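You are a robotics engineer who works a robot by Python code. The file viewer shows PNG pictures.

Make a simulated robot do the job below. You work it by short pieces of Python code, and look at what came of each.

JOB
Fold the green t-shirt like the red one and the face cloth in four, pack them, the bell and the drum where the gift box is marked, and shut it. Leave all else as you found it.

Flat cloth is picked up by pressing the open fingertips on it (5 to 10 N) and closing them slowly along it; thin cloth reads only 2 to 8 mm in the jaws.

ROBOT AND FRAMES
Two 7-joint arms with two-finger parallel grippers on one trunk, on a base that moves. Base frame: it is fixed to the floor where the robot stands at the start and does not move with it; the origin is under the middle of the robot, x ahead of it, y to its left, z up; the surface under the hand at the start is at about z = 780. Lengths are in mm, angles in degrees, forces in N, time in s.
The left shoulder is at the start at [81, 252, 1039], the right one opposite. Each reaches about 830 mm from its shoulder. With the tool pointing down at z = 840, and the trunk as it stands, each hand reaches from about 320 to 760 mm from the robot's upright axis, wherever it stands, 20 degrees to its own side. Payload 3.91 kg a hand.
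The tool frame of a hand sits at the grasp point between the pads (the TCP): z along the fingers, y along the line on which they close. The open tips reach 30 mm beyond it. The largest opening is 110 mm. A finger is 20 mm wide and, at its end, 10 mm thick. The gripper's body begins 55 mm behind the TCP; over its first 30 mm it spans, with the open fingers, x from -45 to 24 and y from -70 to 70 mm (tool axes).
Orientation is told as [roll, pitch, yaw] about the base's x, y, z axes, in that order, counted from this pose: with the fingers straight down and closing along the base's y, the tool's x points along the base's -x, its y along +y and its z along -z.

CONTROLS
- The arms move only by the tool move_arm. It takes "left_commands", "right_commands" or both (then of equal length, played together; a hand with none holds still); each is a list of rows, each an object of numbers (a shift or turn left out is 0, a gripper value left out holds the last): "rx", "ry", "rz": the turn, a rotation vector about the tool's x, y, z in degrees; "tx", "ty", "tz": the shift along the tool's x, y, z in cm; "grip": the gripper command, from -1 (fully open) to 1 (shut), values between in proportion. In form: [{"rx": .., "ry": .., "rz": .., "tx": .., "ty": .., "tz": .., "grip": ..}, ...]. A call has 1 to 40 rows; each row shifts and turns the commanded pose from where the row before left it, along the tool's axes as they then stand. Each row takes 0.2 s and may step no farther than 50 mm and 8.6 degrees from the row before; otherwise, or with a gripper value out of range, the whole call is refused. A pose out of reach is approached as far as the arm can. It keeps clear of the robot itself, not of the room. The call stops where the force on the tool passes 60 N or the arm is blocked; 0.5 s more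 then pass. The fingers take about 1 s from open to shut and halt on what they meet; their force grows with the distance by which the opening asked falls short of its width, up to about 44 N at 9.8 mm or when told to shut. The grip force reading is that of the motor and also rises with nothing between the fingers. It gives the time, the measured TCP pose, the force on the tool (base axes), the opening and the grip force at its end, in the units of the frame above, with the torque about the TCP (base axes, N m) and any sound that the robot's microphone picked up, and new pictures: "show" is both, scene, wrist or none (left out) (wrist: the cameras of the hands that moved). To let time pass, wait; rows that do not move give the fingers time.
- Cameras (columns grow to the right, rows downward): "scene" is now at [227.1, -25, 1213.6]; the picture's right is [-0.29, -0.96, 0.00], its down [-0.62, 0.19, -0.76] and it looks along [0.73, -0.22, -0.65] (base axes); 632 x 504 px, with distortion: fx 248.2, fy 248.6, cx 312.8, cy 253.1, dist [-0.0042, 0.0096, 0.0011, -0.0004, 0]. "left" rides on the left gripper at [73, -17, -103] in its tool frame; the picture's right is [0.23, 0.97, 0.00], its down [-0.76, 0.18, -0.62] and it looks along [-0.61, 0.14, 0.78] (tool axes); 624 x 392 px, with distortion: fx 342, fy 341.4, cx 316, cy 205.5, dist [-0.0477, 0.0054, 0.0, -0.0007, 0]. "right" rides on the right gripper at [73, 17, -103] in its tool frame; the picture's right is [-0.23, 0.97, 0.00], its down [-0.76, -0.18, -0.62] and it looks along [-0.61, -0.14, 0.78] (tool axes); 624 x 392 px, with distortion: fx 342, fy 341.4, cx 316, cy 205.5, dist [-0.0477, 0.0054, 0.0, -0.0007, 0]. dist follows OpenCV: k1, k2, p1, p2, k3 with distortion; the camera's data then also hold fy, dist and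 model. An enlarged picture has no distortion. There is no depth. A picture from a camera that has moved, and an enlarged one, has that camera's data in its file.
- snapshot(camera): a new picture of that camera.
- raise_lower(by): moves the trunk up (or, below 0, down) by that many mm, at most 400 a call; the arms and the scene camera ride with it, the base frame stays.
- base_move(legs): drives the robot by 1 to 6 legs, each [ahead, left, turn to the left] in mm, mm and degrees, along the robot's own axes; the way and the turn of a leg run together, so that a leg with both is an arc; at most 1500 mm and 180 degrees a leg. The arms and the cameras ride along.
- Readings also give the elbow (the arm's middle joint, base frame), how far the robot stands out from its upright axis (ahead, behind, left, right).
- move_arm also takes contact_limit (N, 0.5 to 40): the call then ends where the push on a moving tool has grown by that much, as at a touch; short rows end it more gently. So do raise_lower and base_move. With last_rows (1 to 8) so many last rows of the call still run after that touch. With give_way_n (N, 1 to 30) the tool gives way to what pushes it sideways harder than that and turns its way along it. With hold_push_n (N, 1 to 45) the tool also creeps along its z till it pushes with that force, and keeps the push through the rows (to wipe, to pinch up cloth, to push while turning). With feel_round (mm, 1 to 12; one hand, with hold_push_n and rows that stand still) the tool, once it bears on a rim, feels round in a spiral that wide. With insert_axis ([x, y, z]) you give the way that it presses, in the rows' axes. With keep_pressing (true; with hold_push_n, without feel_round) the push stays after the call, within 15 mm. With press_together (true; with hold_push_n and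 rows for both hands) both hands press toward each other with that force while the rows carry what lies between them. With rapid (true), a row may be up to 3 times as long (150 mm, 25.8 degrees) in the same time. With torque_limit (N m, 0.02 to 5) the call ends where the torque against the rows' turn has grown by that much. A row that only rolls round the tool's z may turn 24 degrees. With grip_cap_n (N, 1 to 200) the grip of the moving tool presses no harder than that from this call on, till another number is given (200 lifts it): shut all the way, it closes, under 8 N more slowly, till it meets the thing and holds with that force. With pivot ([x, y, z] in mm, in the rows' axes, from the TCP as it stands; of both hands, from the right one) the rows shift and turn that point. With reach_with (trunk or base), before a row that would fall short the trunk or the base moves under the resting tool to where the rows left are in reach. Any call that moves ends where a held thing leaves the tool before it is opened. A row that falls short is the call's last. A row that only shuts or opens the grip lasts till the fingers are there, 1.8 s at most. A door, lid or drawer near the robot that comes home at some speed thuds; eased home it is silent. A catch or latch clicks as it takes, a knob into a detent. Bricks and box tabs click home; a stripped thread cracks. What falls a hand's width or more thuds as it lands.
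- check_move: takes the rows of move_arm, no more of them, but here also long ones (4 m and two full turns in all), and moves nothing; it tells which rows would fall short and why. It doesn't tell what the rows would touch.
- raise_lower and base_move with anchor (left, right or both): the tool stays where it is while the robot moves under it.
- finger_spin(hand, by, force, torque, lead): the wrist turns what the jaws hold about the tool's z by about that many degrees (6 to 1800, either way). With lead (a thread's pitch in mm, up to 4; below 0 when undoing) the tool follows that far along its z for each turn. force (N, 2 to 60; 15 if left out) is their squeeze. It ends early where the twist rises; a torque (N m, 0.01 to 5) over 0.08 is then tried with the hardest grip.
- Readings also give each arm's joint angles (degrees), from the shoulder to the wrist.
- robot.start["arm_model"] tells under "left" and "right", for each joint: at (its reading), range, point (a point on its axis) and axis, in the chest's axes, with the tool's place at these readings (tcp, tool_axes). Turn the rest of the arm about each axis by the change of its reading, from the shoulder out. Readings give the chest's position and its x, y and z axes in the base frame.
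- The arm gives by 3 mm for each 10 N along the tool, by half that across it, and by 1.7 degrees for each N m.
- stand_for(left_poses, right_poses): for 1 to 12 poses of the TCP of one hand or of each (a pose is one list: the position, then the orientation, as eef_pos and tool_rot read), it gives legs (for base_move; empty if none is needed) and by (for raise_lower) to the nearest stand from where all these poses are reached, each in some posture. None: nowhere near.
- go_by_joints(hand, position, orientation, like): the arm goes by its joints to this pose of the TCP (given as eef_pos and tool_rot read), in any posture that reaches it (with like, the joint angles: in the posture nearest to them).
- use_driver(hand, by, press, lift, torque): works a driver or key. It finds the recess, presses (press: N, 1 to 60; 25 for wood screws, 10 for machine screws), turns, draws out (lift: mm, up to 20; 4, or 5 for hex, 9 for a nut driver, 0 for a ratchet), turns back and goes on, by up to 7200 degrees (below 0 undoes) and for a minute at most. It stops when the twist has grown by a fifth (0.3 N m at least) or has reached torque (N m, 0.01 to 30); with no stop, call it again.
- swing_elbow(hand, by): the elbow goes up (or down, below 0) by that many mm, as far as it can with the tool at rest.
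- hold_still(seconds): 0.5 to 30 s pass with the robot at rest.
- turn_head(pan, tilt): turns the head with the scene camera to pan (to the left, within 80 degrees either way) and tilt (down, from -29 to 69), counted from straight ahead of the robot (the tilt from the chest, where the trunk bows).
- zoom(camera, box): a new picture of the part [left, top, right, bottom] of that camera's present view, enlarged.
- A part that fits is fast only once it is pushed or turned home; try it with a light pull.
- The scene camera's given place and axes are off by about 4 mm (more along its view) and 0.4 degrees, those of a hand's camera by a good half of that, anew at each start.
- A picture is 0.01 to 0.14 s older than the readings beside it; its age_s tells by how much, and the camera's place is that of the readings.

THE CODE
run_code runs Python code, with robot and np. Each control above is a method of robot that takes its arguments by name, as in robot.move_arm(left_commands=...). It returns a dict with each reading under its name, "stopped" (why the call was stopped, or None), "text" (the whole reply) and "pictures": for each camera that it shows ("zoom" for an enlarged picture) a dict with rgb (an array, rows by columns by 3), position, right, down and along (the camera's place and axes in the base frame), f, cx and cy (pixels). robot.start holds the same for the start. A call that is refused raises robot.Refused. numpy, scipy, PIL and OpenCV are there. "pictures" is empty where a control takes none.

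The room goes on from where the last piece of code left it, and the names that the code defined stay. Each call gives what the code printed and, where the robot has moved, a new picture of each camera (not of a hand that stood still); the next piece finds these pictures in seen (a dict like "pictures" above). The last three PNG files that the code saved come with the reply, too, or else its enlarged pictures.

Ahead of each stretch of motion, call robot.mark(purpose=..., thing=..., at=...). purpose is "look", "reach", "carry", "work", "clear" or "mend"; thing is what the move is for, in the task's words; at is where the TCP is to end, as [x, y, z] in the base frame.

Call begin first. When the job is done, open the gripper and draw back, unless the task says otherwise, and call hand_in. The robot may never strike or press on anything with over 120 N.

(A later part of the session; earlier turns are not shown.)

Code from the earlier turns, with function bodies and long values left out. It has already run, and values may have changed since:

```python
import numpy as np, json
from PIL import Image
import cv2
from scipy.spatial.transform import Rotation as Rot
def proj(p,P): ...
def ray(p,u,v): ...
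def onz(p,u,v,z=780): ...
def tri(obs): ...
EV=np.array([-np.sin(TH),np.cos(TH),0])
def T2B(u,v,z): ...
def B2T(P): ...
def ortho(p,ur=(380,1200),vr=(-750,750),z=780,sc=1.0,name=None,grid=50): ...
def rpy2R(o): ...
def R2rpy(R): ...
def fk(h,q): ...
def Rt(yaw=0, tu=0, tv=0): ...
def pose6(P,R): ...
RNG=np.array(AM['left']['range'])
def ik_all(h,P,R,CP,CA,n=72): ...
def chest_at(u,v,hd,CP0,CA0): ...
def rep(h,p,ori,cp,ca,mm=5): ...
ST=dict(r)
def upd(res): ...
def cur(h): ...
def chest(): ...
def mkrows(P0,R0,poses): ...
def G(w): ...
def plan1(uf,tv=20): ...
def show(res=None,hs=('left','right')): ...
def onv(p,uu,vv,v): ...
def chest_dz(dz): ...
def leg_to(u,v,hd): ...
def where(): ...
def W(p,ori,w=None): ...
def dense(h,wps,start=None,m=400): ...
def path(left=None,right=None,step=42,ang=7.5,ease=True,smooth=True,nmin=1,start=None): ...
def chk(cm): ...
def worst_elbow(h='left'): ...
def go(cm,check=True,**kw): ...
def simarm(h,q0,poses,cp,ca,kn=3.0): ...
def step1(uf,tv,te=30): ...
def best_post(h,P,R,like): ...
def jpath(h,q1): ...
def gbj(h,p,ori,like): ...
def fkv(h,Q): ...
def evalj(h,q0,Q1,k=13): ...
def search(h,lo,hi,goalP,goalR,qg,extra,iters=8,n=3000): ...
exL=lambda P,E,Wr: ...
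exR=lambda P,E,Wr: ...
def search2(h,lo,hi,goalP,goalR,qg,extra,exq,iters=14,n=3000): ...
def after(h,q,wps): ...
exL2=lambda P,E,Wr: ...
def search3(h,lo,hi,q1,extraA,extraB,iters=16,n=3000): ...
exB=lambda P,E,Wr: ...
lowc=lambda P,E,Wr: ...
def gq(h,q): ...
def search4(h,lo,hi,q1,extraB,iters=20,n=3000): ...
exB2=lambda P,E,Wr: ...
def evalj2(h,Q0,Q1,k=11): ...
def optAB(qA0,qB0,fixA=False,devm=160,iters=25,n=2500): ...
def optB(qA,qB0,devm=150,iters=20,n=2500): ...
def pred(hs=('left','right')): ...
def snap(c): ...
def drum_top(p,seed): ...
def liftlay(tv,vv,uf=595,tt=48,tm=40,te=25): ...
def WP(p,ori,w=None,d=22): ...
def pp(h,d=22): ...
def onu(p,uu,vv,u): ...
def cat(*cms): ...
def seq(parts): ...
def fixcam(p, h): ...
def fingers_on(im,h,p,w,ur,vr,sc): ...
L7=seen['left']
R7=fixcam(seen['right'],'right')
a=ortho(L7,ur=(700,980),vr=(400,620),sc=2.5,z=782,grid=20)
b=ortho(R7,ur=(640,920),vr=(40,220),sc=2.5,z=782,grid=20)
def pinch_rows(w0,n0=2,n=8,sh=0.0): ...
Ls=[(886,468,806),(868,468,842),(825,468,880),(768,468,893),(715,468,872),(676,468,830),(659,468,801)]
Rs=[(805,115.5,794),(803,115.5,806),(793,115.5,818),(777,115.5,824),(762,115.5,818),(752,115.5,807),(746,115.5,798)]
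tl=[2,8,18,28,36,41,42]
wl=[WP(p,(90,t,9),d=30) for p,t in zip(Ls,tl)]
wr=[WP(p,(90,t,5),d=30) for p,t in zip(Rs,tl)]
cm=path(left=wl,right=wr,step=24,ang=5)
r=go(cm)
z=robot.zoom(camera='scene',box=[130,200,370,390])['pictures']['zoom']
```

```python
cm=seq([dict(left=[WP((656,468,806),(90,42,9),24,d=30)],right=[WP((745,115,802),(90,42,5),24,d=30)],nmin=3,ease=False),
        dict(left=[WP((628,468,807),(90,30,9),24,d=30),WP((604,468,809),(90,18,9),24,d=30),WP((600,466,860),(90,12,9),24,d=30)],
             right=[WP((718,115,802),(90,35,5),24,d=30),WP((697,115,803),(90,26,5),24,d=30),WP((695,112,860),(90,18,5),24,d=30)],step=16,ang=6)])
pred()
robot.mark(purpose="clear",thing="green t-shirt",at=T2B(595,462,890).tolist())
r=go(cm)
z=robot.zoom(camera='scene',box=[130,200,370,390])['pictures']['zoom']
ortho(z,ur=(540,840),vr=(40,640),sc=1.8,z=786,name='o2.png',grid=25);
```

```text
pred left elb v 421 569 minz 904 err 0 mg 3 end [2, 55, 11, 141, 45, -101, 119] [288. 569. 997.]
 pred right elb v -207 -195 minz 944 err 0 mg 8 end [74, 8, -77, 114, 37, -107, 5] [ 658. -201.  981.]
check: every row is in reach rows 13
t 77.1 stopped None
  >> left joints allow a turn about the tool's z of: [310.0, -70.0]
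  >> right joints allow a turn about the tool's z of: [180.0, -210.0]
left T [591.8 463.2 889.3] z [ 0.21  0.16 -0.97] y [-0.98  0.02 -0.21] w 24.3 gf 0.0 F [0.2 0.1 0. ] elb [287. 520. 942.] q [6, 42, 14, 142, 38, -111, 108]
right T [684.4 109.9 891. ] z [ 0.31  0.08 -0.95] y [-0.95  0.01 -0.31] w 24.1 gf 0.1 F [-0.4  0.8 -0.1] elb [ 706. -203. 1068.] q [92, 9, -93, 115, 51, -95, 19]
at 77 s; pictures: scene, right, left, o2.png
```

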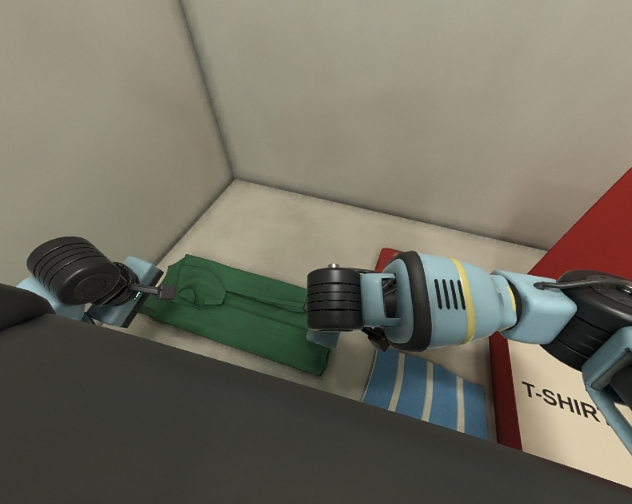

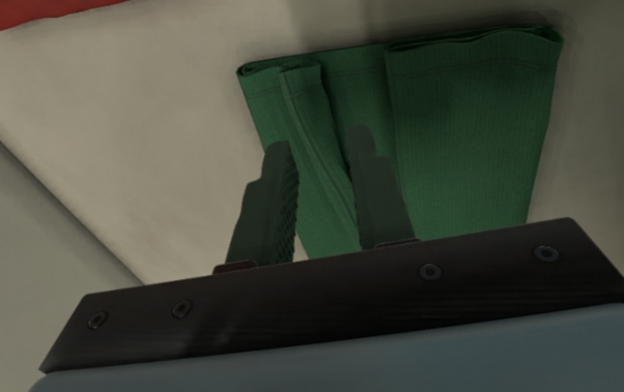

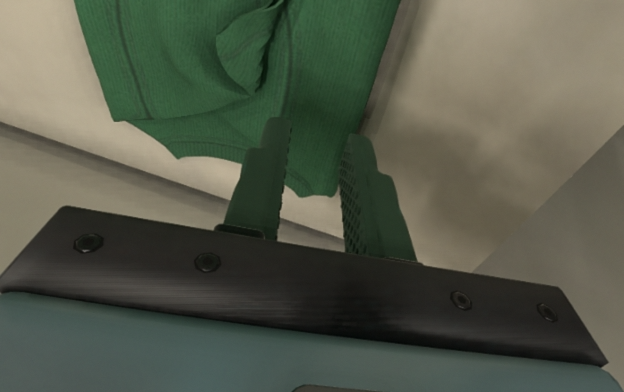

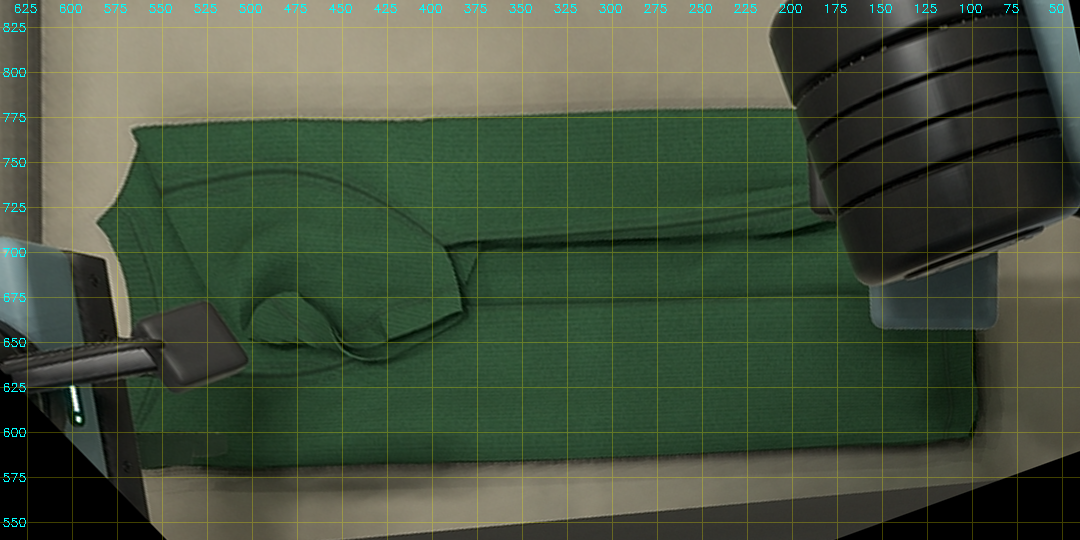

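```python
z=robot.zoom(camera='right',box=[220,10,420,136])['pictures']['zoom']; Image.fromarray(z['rgb']).save('z1.png')
z=robot.zoom(camera='left',box=[140,0,380,150])['pictures']['zoom']; Image.fromarray(z['rgb']).save('z2.png')
L8=seen['left']; R8=fixcam(seen['right'],'right')
a=ortho(L8,ur=(560,800),vr=(400,620),sc=2.5,z=789,grid=20)
b=ortho(R8,ur=(560,800),vr=(60,240),sc=2.5,z=788,grid=20)
Image.fromarray(np.hstack([a,b])).save('o1.png')
```

```text
at 77 s; pictures: z1.png, z2.png, o1.png
```

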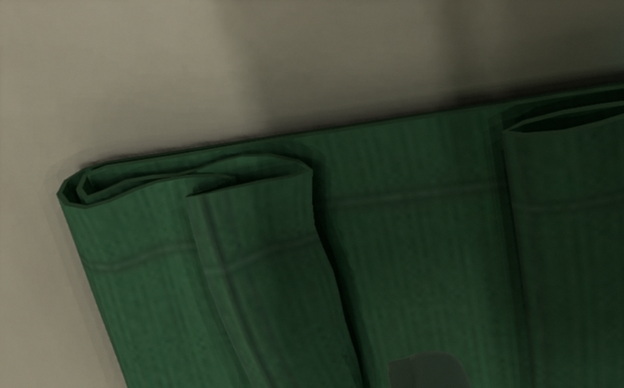

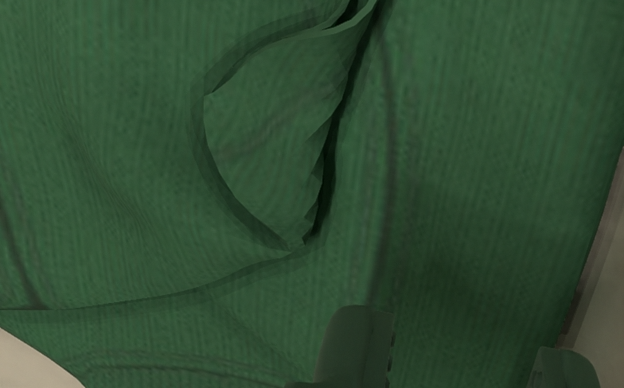

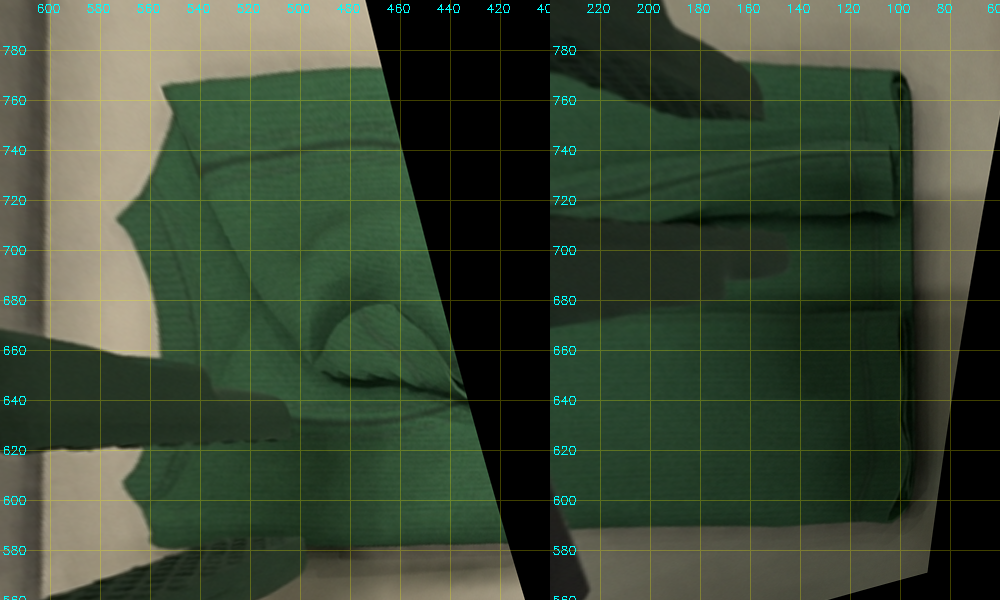

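```python
robot.mark(purpose="mend",thing="green t-shirt: smooth the curled sleeve tip and hem corner",at=T2B(700,468,821).tolist())
cm=path(left=[WP((690,468,835),(20,4,2),6,d=30),WP((700,468,806),(0,3,0),6,d=30)],right=[WP((752,135,835),(20,4,2),40,d=30),WP((759,140,803),(0,0,0),40,d=30)]); pred()
r=go(cm); print(pp('left',30),pp('right',30),ST['stands out'])
```

```text
pred left elb v 544 602 minz 964 err 0 mg 4 end [45, 65, -36, 111, 63, -86, 30] [ 408.  596. 1045.]
 pred right elb v -203 -152 minz 994 err 0 mg 15 end [76, 0, -71, 80, 51, -99, 76] [ 662. -152.  994.]
check: every row is in reach rows 14
t 78.4 stopped stopped in row 5 (left hand): the arm was blocked (forearm on something outside); the commanded pose is now the measured one
  >> left joints allow a turn about the tool's z of: [290.0, -80.0]
  >> right joints allow a turn about the tool's z of: [160.0, -220.0]
  >> the left forearm leant on something, up to 26 N
  >> stops so far: 1
  >> stopped in row 5 (left hand): the arm was blocked (forearm on something outside); the commanded pose is now the measured one
left T [621.4 462.9 888.1] z [ 0.19  0.11 -0.98] y [-0.95  0.27 -0.15] w 6.3 gf 0.1 F [-0.6  0.4 -0.4] elb [317. 568. 990.] q [11, 55, 6, 136, 48, -102, 102]
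right T [701.3 115.6 887.8] z [ 0.26  0.05 -0.96] y [-0.93  0.28 -0.24] w 40.0 gf 0.0 F [ 0.1 -0.5 -0.2] elb [ 699. -198. 1056.] q [90, 8, -89, 109, 52, -96, 28]
[626.99591721 466.29621589 858.82610679] [709.25013226 117.0475759  858.90851625] [431.0, 280.0, 607.0, 328.0]
at 78 s; pictures: scene, right, left
```

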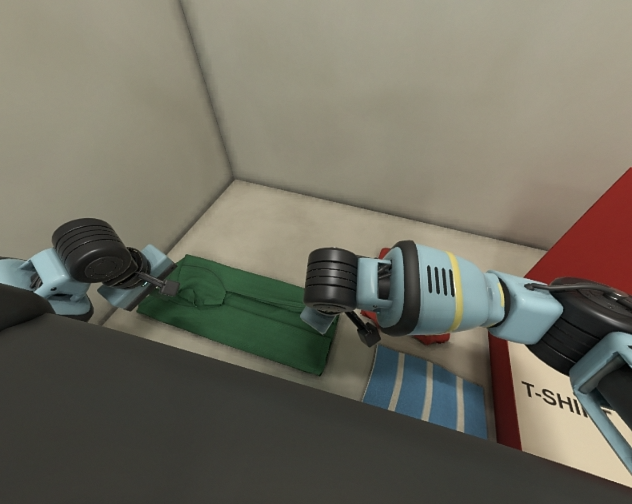

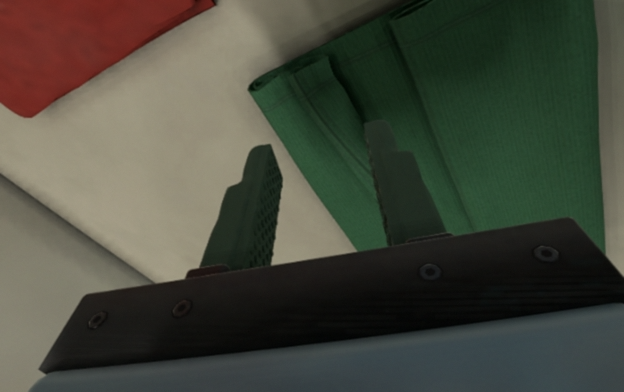

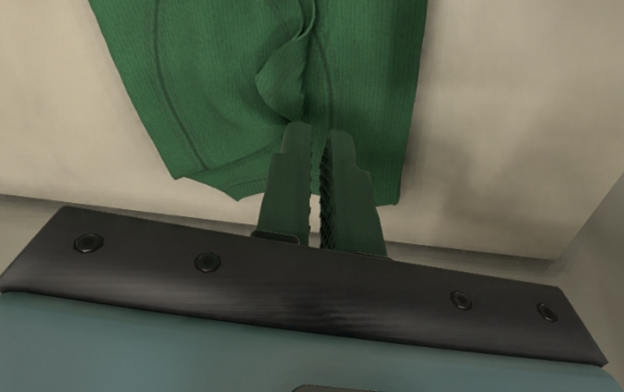

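```python
def pred(vmax=545,hs=('left','right')):
    cp,ca=chest(); ok=True
    for h in hs:
        if h not in path.pos: continue
        sm=simarm(h,ST[h+'_joint angles'],path.pos[h],cp,ca)
        mg=min(np.minimum(a[0]-RNG[:,0],RNG[:,1]-a[0]).min() for a in sm)
        lo,hi=min(a[1][1] for a in sm),max(a[1][1] for a in sm)
        print(' pred',h,'elb v',round(lo),round(hi),'minz',round(min(a[1][2] for a in sm)),'err',round(max(a[2] for a in sm)),'mg',round(mg),'end',sm[-1][0].round().astype(int).tolist(),sm[-1][1].round())
        if hi>vmax or lo<-590: ok=False
    return ok
def go(cm,vmax=545,**kw):
    if not pred(vmax): raise RuntimeError('elbow too near a wall')
    if not chk(cm): raise RuntimeError('not in reach')
    res=robot.move_arm(**cm,**kw); show(res); return res
robot.mark(purpose="mend",thing="left elbow off the wall",at=ST['left_eef_pos'])
r=robot.swing_elbow(hand='left',by=-130); show(r,('left',)); print(ST['stands out'])
cm=path(left=[WP((690,468,835),(30,22,5),6,d=30),WP((700,468,806),(10,22,0),6,d=30)],right=[WP((752,135,835),(20,4,2),40,d=30),WP((759,140,803),(0,0,0),40,d=30)]); pred()
```

```text
t 79.5 stopped None
  >> left hand out of reach, approached as far as the arm can: row 1
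  >> stops so far: 1
left T [621.1 463.3 888.1] z [ 0.19  0.11 -0.98] y [-0.95  0.27 -0.15] w 6.3 gf 0.0 F [-0.9  0.2  0.4] elb [326. 504. 918.] q [14, 38, 12, 136, 38, -115, 88]
[432.0, 280.0, 537.0, 328.0]
 pred left elb v 532 610 minz 946 err 0 mg 6 end [22, 72, -22, 122, 49, -64, 47] [ 349.  610. 1066.]
 pred right elb v -197 -152 minz 994 err 0 mg 15 end [76, -1, -72, 80, 51, -99, 76] [ 662. -152.  994.]
at 79 s; pictures: scene
```

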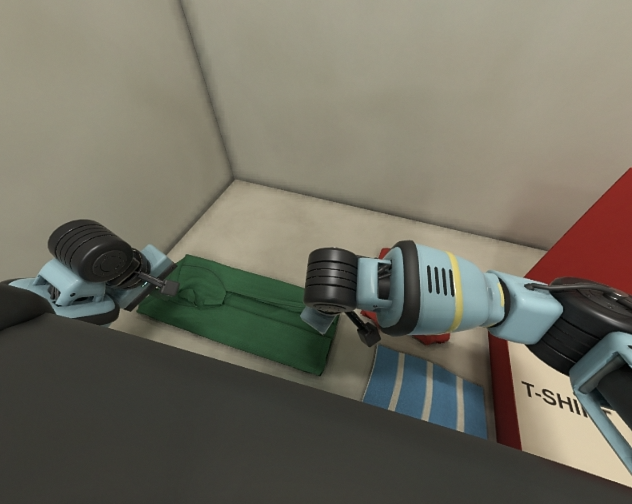

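```python
def segd(a0,a1,b0,b1,n=9):
    t=np.linspace(0,1,n)[:,None]; A=a0+(a1-a0)*t; Bq=b0+(b1-b0)*t
    return np.linalg.norm(A[:,None]-Bq[None],axis=2).min()
def step3(tvl,tvr,yr=180,tun=25,tuf=-5,vend=320):
    Lq=[WP((612,115,783),(0,tun,0),d=30),WP((612,80,1015),(0,tun,tvl*.6),d=30),WP((612,205,925),(0,tun,tvl*.8),d=30),WP((612,vend,800),(0,tun,tvl),d=30)]
    Rq=[WP((752,115,783),(yr,tuf,0),d=30),WP((752,80,1015),(yr,tuf,tvr*.6),d=30),WP((752,205,925),(yr,tuf,tvr*.8),d=30),WP((752,vend,800),(yr,tuf,tvr),d=30)]
    return Lq,Rq
res=[]
for tvl,tvr in ((-15,0),(0,10),(-25,-20)):
  Lq,Rq=step3(tvl,tvr)
  for dz in (0,139):
    for u0 in (260,320):
      for v0 in (0,41,90):
        for hd in (5,15,25,35):
            cp,ca=chest_at(u0,v0,hd,*chest_dz(dz)); ok=True; worst=0; mm={'left':99,'right':99}
            for h,pl in (('right',Rq),('left',Lq)):
                for P,R,_ in pl:
                    o=[x for x in ik_all(h,P,R,cp,ca,24) if x[2]>2 and x[0][3]>25 and x[0][5]<0 and x[0][1]<90]
                    if not o: ok=False;break
                    mm[h]=min(mm[h],max(x[2] for x in o))
                    if h=='left': worst=max(worst,max(x[1]@EV for x in o))
                if not ok: break
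            if ok: res.append((round(worst),round(mm['left']),round(mm['right']),'|',tvl,tvr,'dz',dz,u0,v0,hd))
res.sort()
for x in res[:50]: print(*x)
print(len(res))
```

```text
521 19 31 | 0 10 dz 139 260 0 35
536 23 23 | -15 0 dz 139 260 0 35
540 10 20 | 0 10 dz 139 320 0 35
546 12 26 | 0 10 dz 139 260 41 35
546 14 12 | 0 10 dz 139 260 0 25
553 10 24 | -15 0 dz 139 320 0 35
556 17 17 | 0 10 dz 0 260 0 35
561 2 17 | 0 10 dz 139 320 0 25
565 12 15 | 0 10 dz 139 320 41 35
566 18 28 | -15 0 dz 139 260 41 35
569 16 24 | 0 10 dz 139 260 41 25
571 4 21 | 0 10 dz 139 260 90 35
571 6 16 | 0 10 dz 0 320 0 35
571 19 9 | -15 0 dz 0 260 0 35
573 9 20 | 0 10 dz 0 260 0 25
574 2 7 | -15 0 dz 139 320 0 25
575 19 6 | -25 -20 dz 0 260 0 35
578 12 10 | 0 10 dz 0 260 41 35
582 7 10 | -15 0 dz 0 320 0 35
584 7 6 | -25 -20 dz 0 320 0 35
584 8 2 | 0 10 dz 139 260 41 15
584 11 18 | -15 0 dz 139 320 41 35
585 4 25 | 0 10 dz 139 320 41 25
587 10 13 | -15 0 dz 0 260 0 25
590 4 10 | 0 10 dz 139 320 90 35
590 11 16 | -25 -20 dz 139 320 41 35
590 14 14 | -15 0 dz 139 260 41 25
591 12 30 | 0 10 dz 139 260 90 25
595 5 15 | 0 10 dz 0 320 41 35
596 9 23 | -15 0 dz 139 260 90 35
597 8 13 | 0 10 dz 0 260 41 25
600 5 10 | 0 10 dz 0 260 90 35
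601 16 12 | -15 0 dz 0 260 41 35
605 3 18 | -15 0 dz 139 320 41 25
605 12 17 | 0 10 dz 139 260 90 15
606 8 19 | 0 10 dz 139 320 90 25
606 13 24 | -25 -20 dz 139 260 90 35
609 16 8 | -25 -20 dz 0 260 41 35
614 5 10 | 0 10 dz 0 320 90 35
615 8 16 | 0 10 dz 0 260 90 25
615 10 12 | -15 0 dz 139 320 90 35
616 7 12 | -15 0 dz 0 320 41 35
618 10 16 | -15 0 dz 0 260 41 25
620 16 27 | -15 0 dz 139 260 90 25
622 7 9 | -25 -20 dz 0 320 41 35
625 12 17 | -25 -20 dz 139 320 90 35
630 8 3 | -15 0 dz 0 260 90 35
634 8 7 | -15 0 dz 139 260 90 15
636 5 21 | -15 0 dz 139 320 90 25
647 4 10 | -25 -20 dz 139 320 90 25
53
at 79 s; pictures: none, as the robot has not moved
```

```python
lg=leg_to(255,-5,36); print(lg)
# clearance of the left arm's joints along the drive
cp,ca=chest(); p,R,pts,_=fk('left',ST['left_joint angles']); PT=np.array([B2T(cp+ca@x) for x in list(pts[3:])+[p]])
u0,v0,h0=where()
for a in np.linspace(0,1,5):
    Rz=Rot.from_euler('z',a*31,degrees=True).as_matrix(); Q=(PT-[u0,v0,0])@Rz.T+[u0+(255-u0)*a,v0+(-5-v0)*a,0]
    print(Q[:,1].round())
robot.mark(purpose="reach",thing="green t-shirt: hem corners",at=T2B(612,115,812).tolist())
r=robot.base_move(legs=[lg]); show(r); print(where(), r['stands out'])
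```

```text
[-78.78624936928817, -19.994200429019983, 30.900000000000006]
[504. 496. 441. 447. 462.]
[488. 493. 461. 469. 487.]
[465. 482. 474. 482. 504.]
[433. 463. 478. 488. 512.]
[393. 436. 474. 484. 510.]
t 81.2 stopped None
  >> stops so far: 1
left T [294.  511.4 888.3] z [ 0.11  0.19 -0.97] y [-0.95 -0.26 -0.16] w 6.3 gf 0.1 F [ 0.1 -1.1  0.6] elb [ 20. 398. 922.] q [14, 38, 12, 136, 38, -115, 88]
right T [542.7 257.4 887.8] z [ 0.21  0.18 -0.96] y [-0.94 -0.24 -0.25] w 40.0 gf 0.0 F [ 0.1 -0.5  0.8] elb [ 702.  -12. 1055.] q [90, 8, -89, 109, 52, -96, 28]
[251.3, -4.7, np.float64(35.9)] [430.0, 280.0, 538.0, 327.0]
at 81 s; pictures: scene, right, left
```

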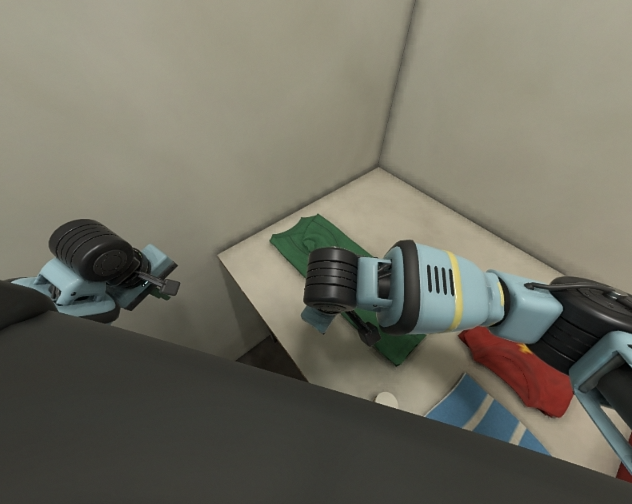

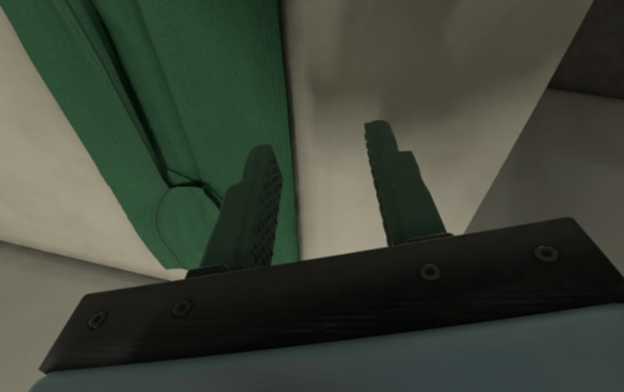

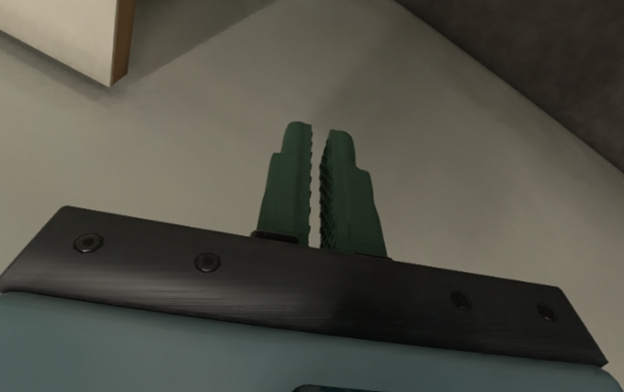

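```python
ortho(seen['scene'],ur=(420,900),vr=(-100,640),sc=1.3,z=784,name='o1.png');
cm=path(left=[WP((440,420,865),(60,14,8),30,d=30),WP((570,260,855),(20,20,0),40,d=30)],right=[WP((690,180,855),(145,6,4),42,d=30),WP((760,138,808),(180,0,0),42,d=30)])
robot.mark(purpose="mend",thing="green t-shirt: smooth the curled hem corner",at=T2B(759,138,817).tolist())
r=go(cm); print(pp('left',30),pp('right',30),ST['stands out'])
R9=fixcam(seen['right'],'right'); ortho(R9,ur=(600,840),vr=(40,260),sc=2.5,z=788,grid=20,name='o2.png');
```

```text
pred left elb v 419 496 minz 945 err 0 mg 5 end [67, 24, -66, 121, 41, -97, 63] [273. 454. 968.]
 pred right elb v -170 -25 minz 1053 err 0 mg 19 end [84, 36, -78, 96, 67, -87, -87] [ 751. -170. 1054.]
check: every row is in reach rows 13
t 84.3 stopped None
  >> left joints allow a turn about the tool's z of: [290.0, -150.0]
  >> right joints allow a turn about the tool's z of: [260.0, -90.0]
  >> stops so far: 1
left T [560.6 263.8 883.9] z [ 0.34  0.   -0.94] y [-0.32  0.94 -0.11] w 39.9 gf 0.0 F [0.  0.3 0.4] elb [268. 431. 940.] q [61, 20, -59, 121, 37, -101, 57]
right T [760.3 138.8 838.5] z [-0.01 -0.   -1.  ] y [ 0. -1. -0.] w 42.2 gf 0.1 F [-0.6  0.4 -0.1] elb [ 766. -164. 1100.] q [96, 37, -94, 96, 76, -78, -84]
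[570.80728918 263.85086112 855.67287858] [760.14828135 138.75322861 808.50041123] [569.0, 280.0, 415.0, 496.0]
at 84 s; pictures: scene, right, left, o1.png, o2.png
```

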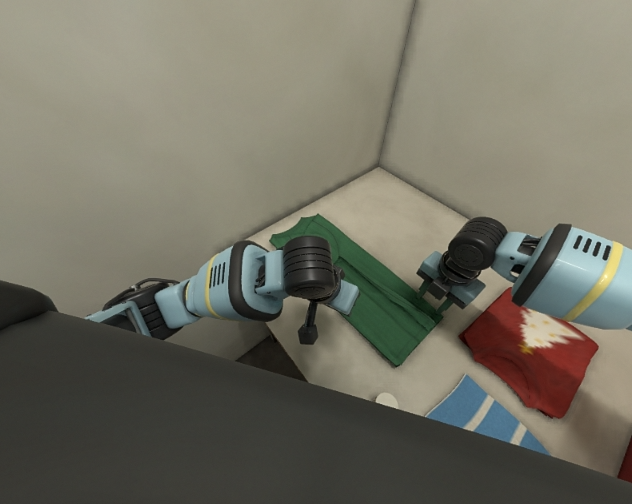

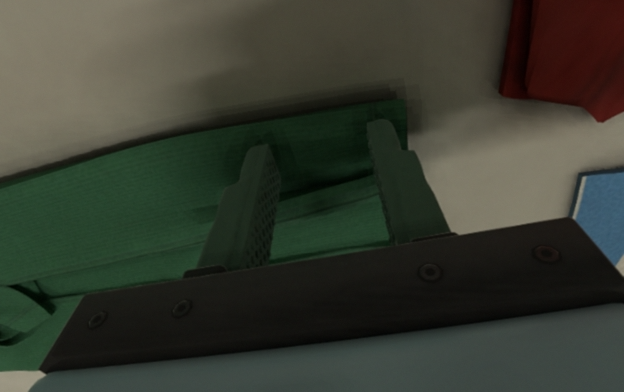

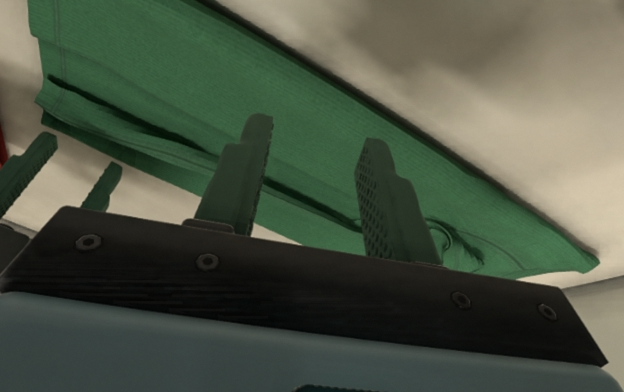

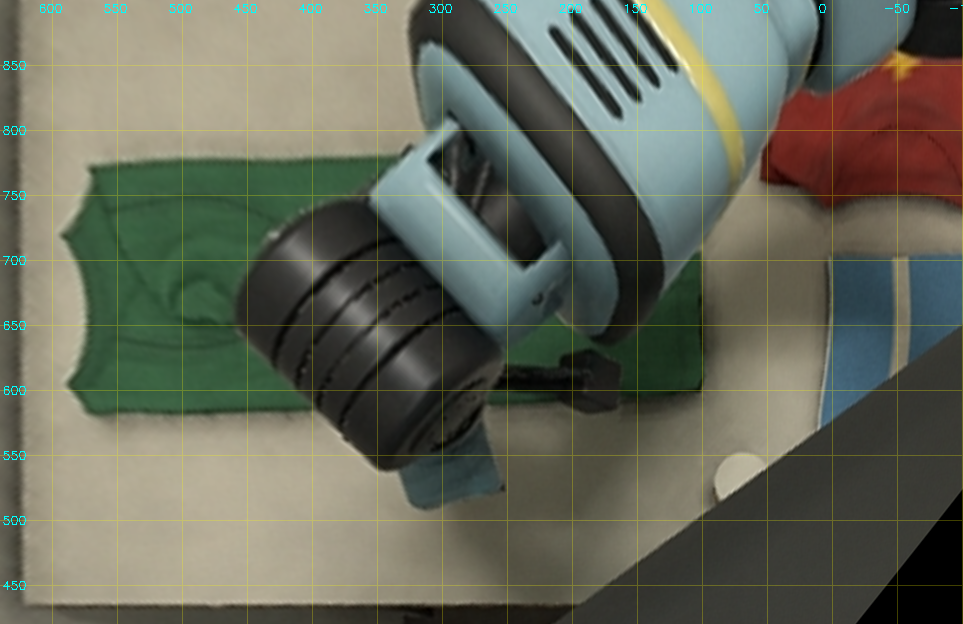

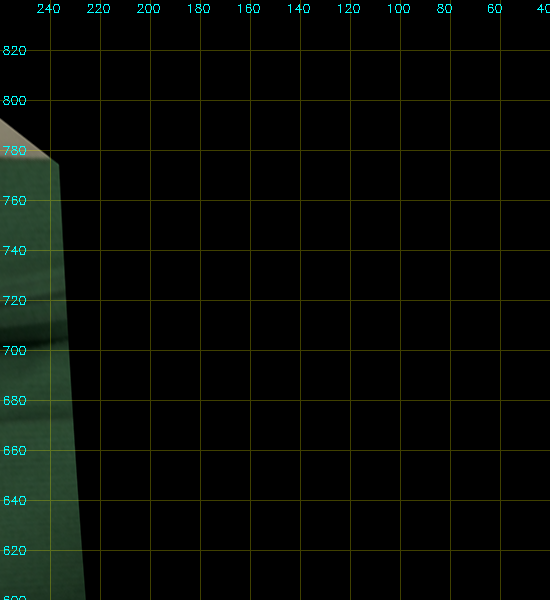

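```python
R9=fixcam(seen['right'],'right'); L9=seen['left']
ortho(R9,ur=(660,840),vr=(40,260),sc=2.5,z=788,grid=20,name='o2.png');
zl=robot.zoom(camera='left',box=[0,40,200,190])['pictures']['zoom']; 
im=zl['rgb'].copy()
for zz,c in ((781,(255,0,0)),(787,(255,255,0)),(793,(0,255,255))):
    for u in (715,743,772):
        uv=proj(zl,T2B(u,100,zz)); cv2.circle(im,tuple(np.round(uv).astype(int).tolist()),2,c,-1)
Image.fromarray(im).save('z1.png')
zr=robot.zoom(camera='right',box=[230,80,440,230])['pictures']['zoom']; Image.fromarray(zr['rgb']).save('z2.png')
```

```text
at 84 s; pictures: o2.png, z1.png, z2.png
```

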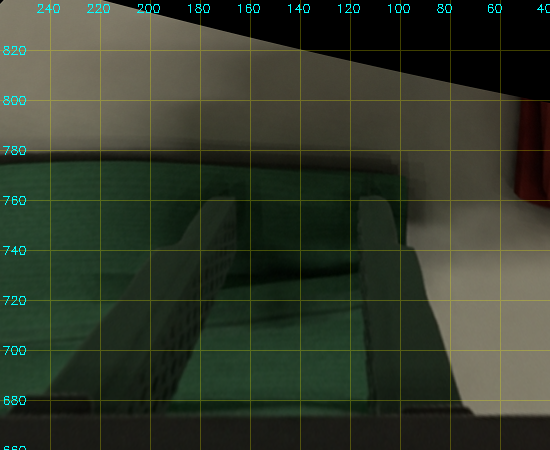

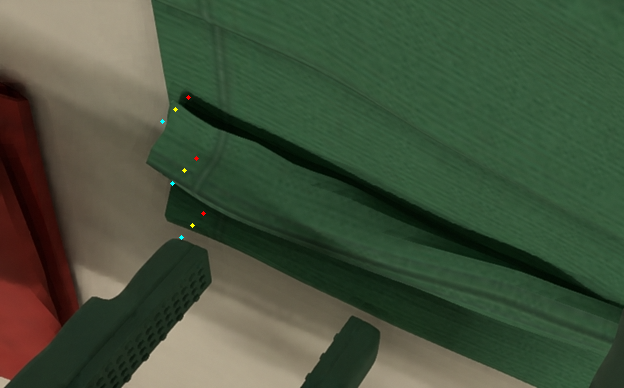

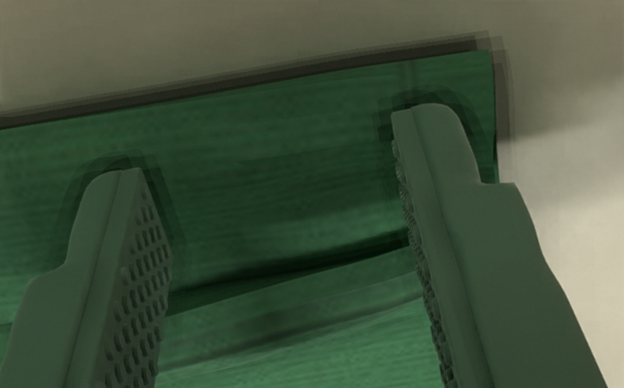

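```python
cm=path(right=[WP((757,138,790),(180,0,0),42,d=30),WP((720,138,789),(180,0,0),42,d=30),WP((693,138,789.5),(180,0,0),42,d=30),WP((700,125,825),(180,0,0),42,d=30)],step=12,smooth=False)
r=go(cm); print(pp('right',30))
zl=robot.zoom(camera='left',box=[0,0,300,220])['pictures']['zoom']; Image.fromarray(zl['rgb']).save('z1.png')
```

```text
pred right elb v -180 -164 minz 1033 err 0 mg 22 end [81, 37, -76, 109, 66, -93, -76] [ 748. -180. 1043.]
check: every row is in reach rows 12
t 87.0 stopped None
  >> right joints allow a turn about the tool's z of: [260.0, -100.0]
  >> stops so far: 1
left T [560.9 263.8 884.1] z [ 0.34  0.   -0.94] y [-0.33  0.94 -0.12] w 39.9 gf 0.1 F [-0.4 -1.2 -0.9] elb [268. 431. 940.] q [61, 20, -59, 121, 37, -101, 57]
right T [701.6 125.2 855. ] z [ 0.   -0.01 -1.  ] y [ 0.   -1.    0.01] w 42.2 gf 0.0 F [-0.   0.5  0.2] elb [ 768. -171. 1104.] q [96, 38, -94, 109, 73, -81, -72]
[701.66343022 125.03845799 825.00045692]
at 87 s; pictures: scene, right, z1.png
```

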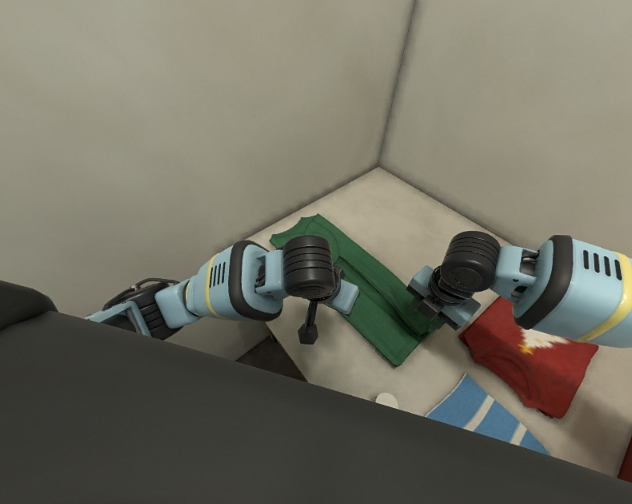

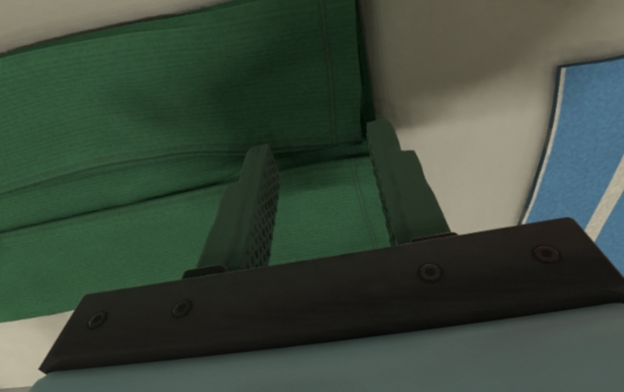

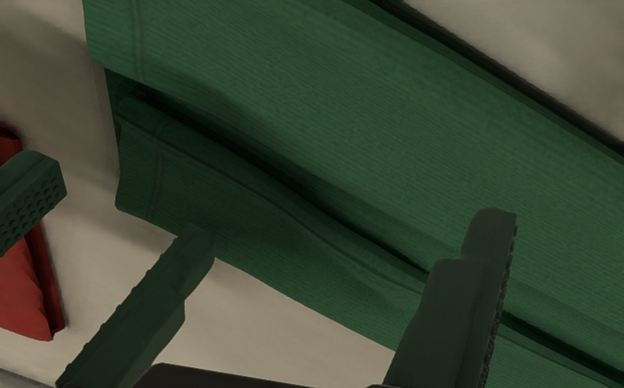

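```python
R9=fixcam(seen['right'],'right'); L9,_=snap('left')
a=ortho(R9,ur=(560,800),vr=(40,300),sc=2.0,z=787,grid=20); b=ortho(L9,ur=(560,800),vr=(40,300),sc=2.0,z=787,grid=20)
Image.fromarray(np.hstack([a,b])).save('o1.png')
z=robot.zoom(camera='scene',box=[340,260,480,380])['pictures']['zoom']; Image.fromarray(z['rgb']).save('z1.png')
ortho(z,ur=(560,800),vr=(40,300),sc=2.0,z=787,grid=20,name='o2.png');
```

```text
at 87 s; pictures: o1.png, z1.png, o2.png
```

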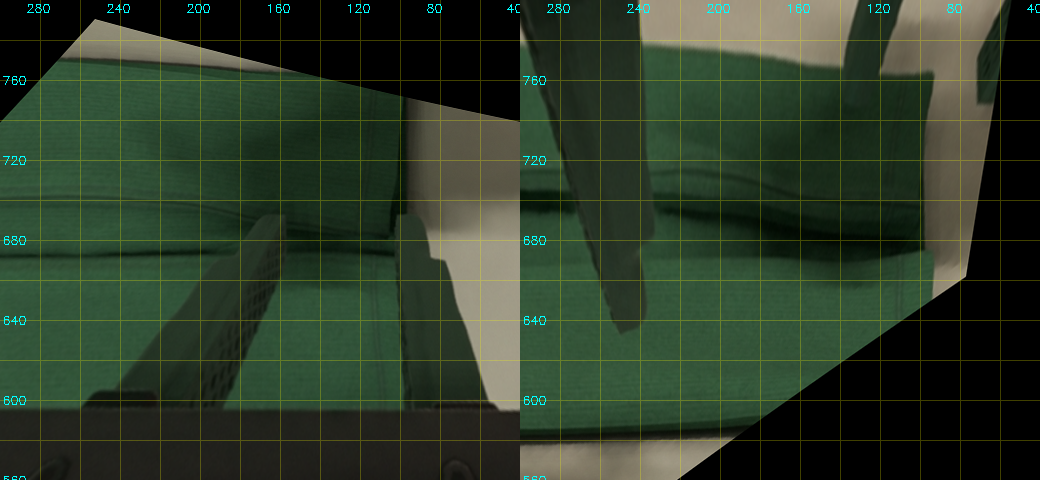

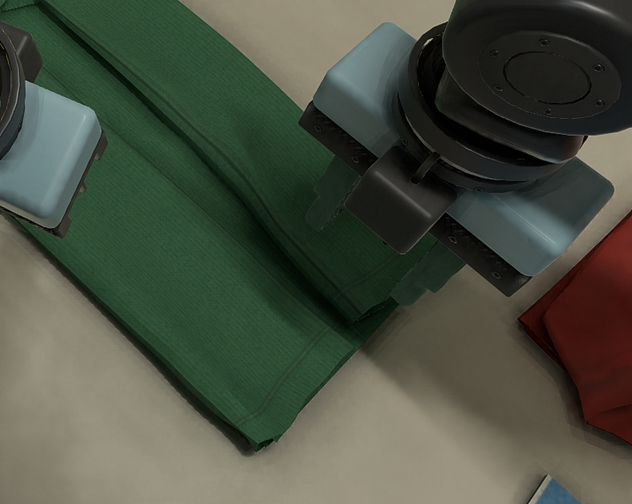

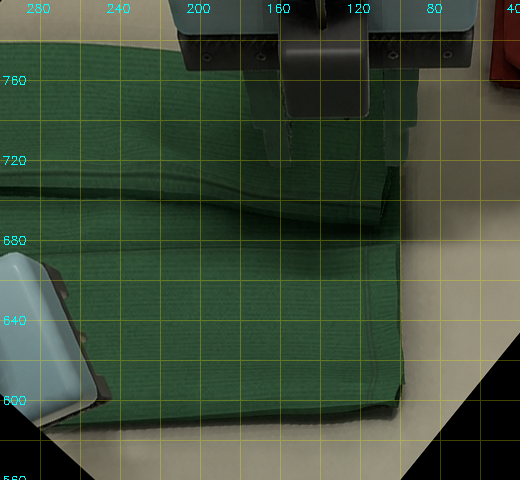

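```python
robot.mark(purpose="reach",thing="green t-shirt: hem corners",at=T2B(608,121,812).tolist())
cm=path(left=[WP((610,140,830),(4,20,0),34,d=30),WP((620,122,803),(0,20,0),34,d=30)],right=[WP((728,123,822),(180,-4,0),34,d=30),WP((733,123,803),(180,-5,0),34,d=30)])
r=go(cm); print(pp('left',30),pp('right',30))
L9,_=snap('left'); R9=fixcam(snap('right')[0],'right')
a=ortho(R9,ur=(560,800),vr=(40,220),sc=2.5,z=787,grid=20); b=ortho(L9,ur=(560,800),vr=(40,220),sc=2.5,z=787,grid=20)
Image.fromarray(np.hstack([a,b])).save('o1.png')
```

```text
pred left elb v 353 427 minz 944 err 0 mg 14 end [66, 2, -79, 103, 29, -94, 51] [351. 353. 944.]
 pred right elb v -184 -173 minz 1055 err 0 mg 29 end [84, 39, -80, 100, 72, -86, -85] [ 754. -184. 1055.]
check: every row is in reach rows 6
t 88.7 stopped None
  >> left joints allow a turn about the tool's z of: [270.0, -100.0]
  >> right joints allow a turn about the tool's z of: [260.0, -90.0]
  >> stops so far: 1
left T [608.3 119.  832.3] z [ 0.34 -0.   -0.94] y [0. 1. 0.] w 33.7 gf 0.0 F [-0.8 -0.2 -0.1] elb [345. 343. 938.] q [64, 1, -77, 103, 28, -95, 49]
right T [735.2 122.1 833.1] z [-0.08  0.   -1.  ] y [-0.01 -1.   -0.  ] w 34.1 gf 0.1 F [ 0.2 -0.5  0.2] elb [ 764. -178. 1093.] q [94, 40, -93, 100, 78, -77, -82]
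[618.57026604 118.93951479 804.10922138] [732.81445694 122.24840028 803.19266219]
at 89 s; pictures: scene, right, left, o1.png
```

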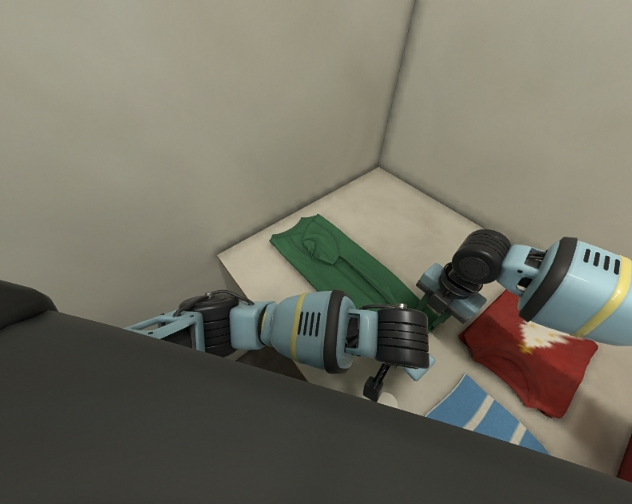

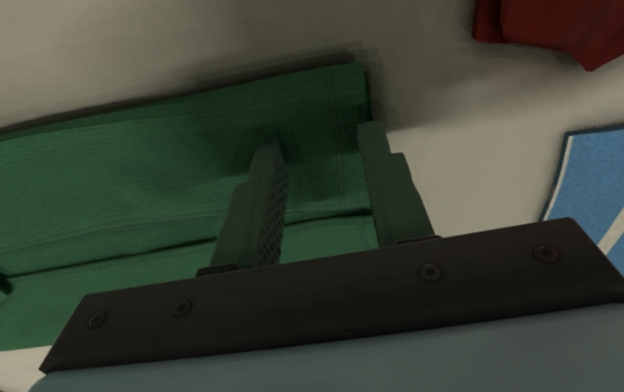

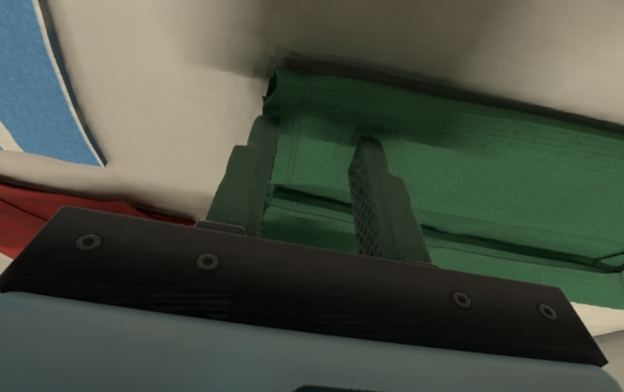

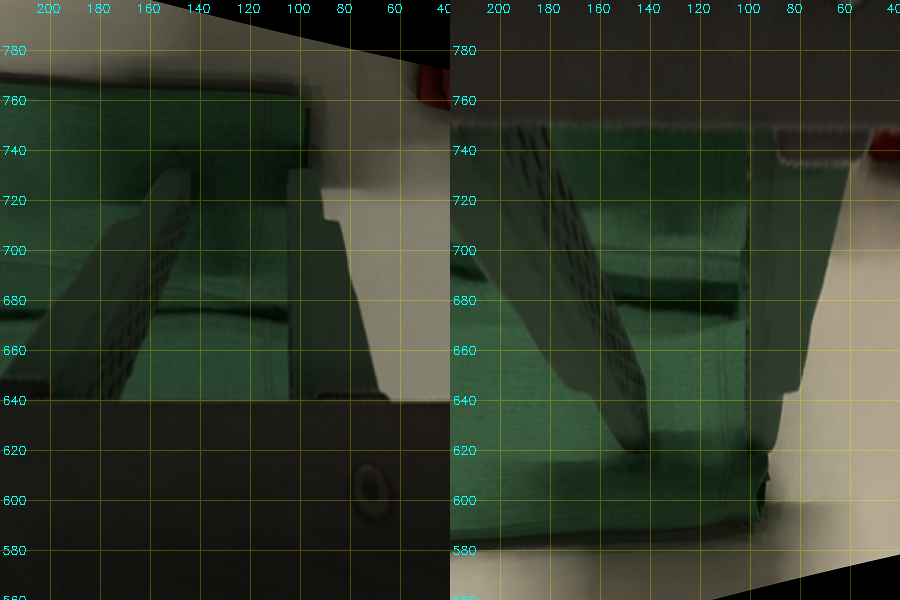

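```python
def down_rows(h,dz,n,dv=0,du=0,g=None):
    P,R=cur(h); t=R.T@(T2B(du,dv,-dz))/10/n
    return [dict(tx=float(t[0]),ty=float(t[1]),tz=float(t[2]))for _ in range(n)]
robot.mark(purpose="work",thing="green t-shirt: pinch the hem",at=T2B(608,133,815).tolist())
r=robot.move_arm(left_commands=down_rows('left',11,3,1)+pinch_rows(34,4,8,sh=14),right_commands=down_rows('right',11,3,2)+pinch_rows(34,4,8,sh=-14),hold_push_n=7); show(r); print(pp('left',30),pp('right',30))
z=robot.zoom(camera='right',box=[250,70,400,165])['pictures']['zoom']; Image.fromarray(z['rgb']).save('z1.png')
z=robot.zoom(camera='left',box=[250,70,400,165])['pictures']['zoom']; Image.fromarray(z['rgb']).save('z2.png')
```

```text
t 92.2 stopped None
  >> left_mean force: [-0.45, -1.6, 6.77]
  >> right_mean force: [-0.66, -1.87, 6.95]
  >> left joints allow a turn about the tool's z of: [270.0, -100.0]
  >> right joints allow a turn about the tool's z of: [260.0, -90.0]
  >> stops so far: 1
left T [612.1 134.1 816.7] z [ 0.35 -0.01 -0.94] y [ 0.01  1.   -0.  ] w 5.9 gf 5.7 F [-0.1 -1.4  6.7] elb [334. 353. 933.] q [63, 3, -77, 102, 27, -91, 47]
right T [734.6 138.9 814.9] z [-0.08  0.   -1.  ] y [-0.01 -1.   -0.  ] w 4.7 gf 6.2 F [-0.2 -0.9  7.5] elb [ 763. -161. 1082.] q [92, 36, -93, 96, 77, -76, -83]
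[622.60992003 133.92586507 788.60000552] [732.2372373  138.97962818 784.99266219]
at 92 s; pictures: scene, right, left, z1.png, z2.png
```

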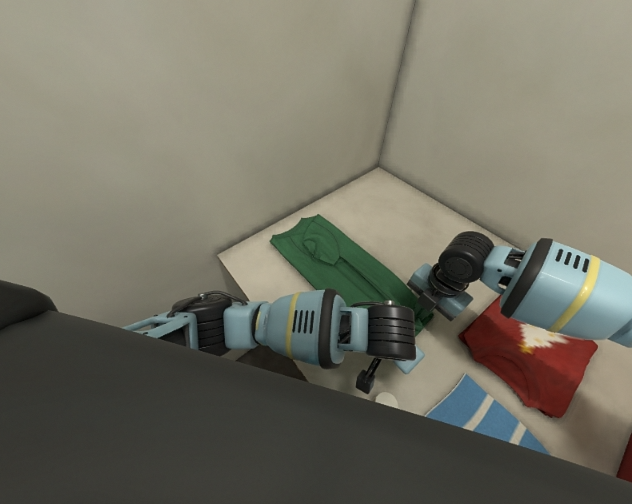

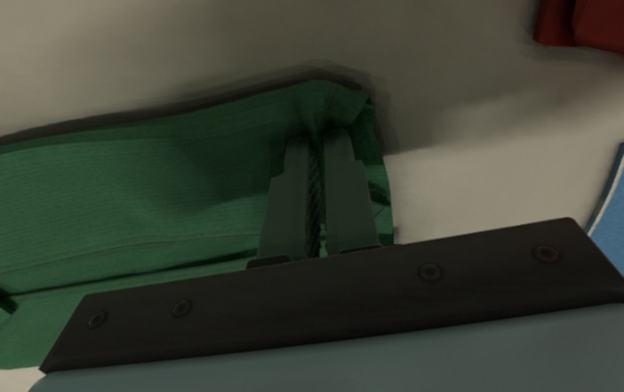

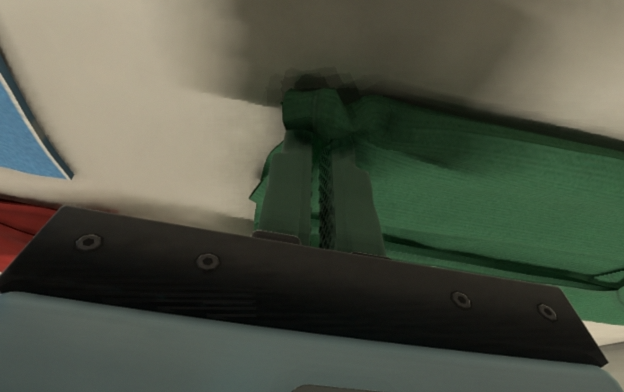

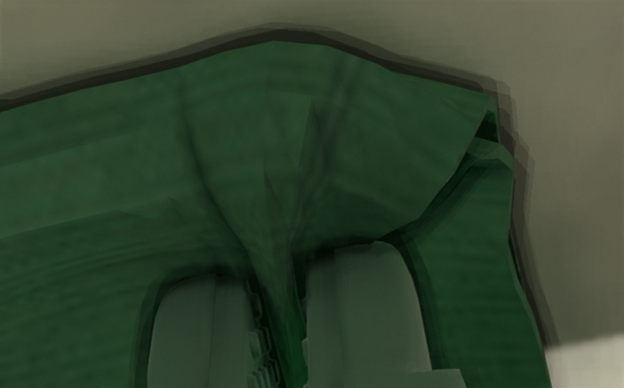

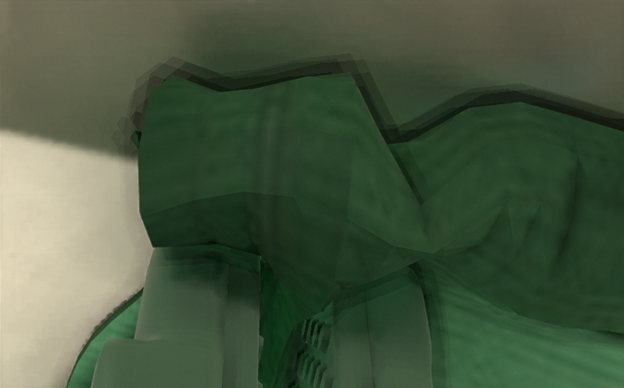

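```python
robot.mark(purpose="work",thing="green t-shirt: fold the hem half over",at=T2B(610,60,1040).tolist())
cm=path(left=[WP((621,126,835),(0,20,0),0,d=30)],right=[WP((734,130,832),(180,-5,0),0,d=30)],step=14)
cm={k:[dict(grip=1.0)]*2+v for k,v in cm.items()}
r=go(cm); print(pp('left',30),pp('right',30))
z=robot.zoom(camera='right',box=[200,20,470,190])['pictures']['zoom']; Image.fromarray(z['rgb']).save('z1.png')
z=robot.zoom(camera='left',box=[200,20,470,190])['pictures']['zoom']; Image.fromarray(z['rgb']).save('z2.png')
```

```text
pred left elb v 346 351 minz 935 err 0 mg 16 end [65, 1, -73, 106, 29, -99, 48] [352. 346. 945.]
 pred right elb v -178 -164 minz 1069 err 0 mg 27 end [87, 38, -79, 100, 75, -88, -84] [ 757. -178. 1069.]
check: every row is in reach rows 7
t 94.1 stopped None
  >> left joints allow a turn about the tool's z of: [260.0, -100.0]
  >> right joints allow a turn about the tool's z of: [260.0, -90.0]
  >> stops so far: 1
left T [611.3 126.3 860.1] z [ 0.34  0.   -0.94] y [-0.  1.  0.] w 5.8 gf 5.9 F [ 0.9 -0.3  0.4] elb [354. 346. 945.] q [65, 1, -74, 106, 29, -99, 49]
right T [734.5 130.7 858.8] z [-0.09 -0.   -1.  ] y [ 0. -1.  0.] w 4.7 gf 5.0 F [0.9 0.2 0.1] elb [ 766. -173. 1102.] q [95, 39, -90, 100, 80, -81, -83]
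[621.51371102 126.44859328 831.89152805] [731.75305249 130.64846228 828.92825905]
at 95 s; pictures: scene, right, left, z1.png, z2.png
```

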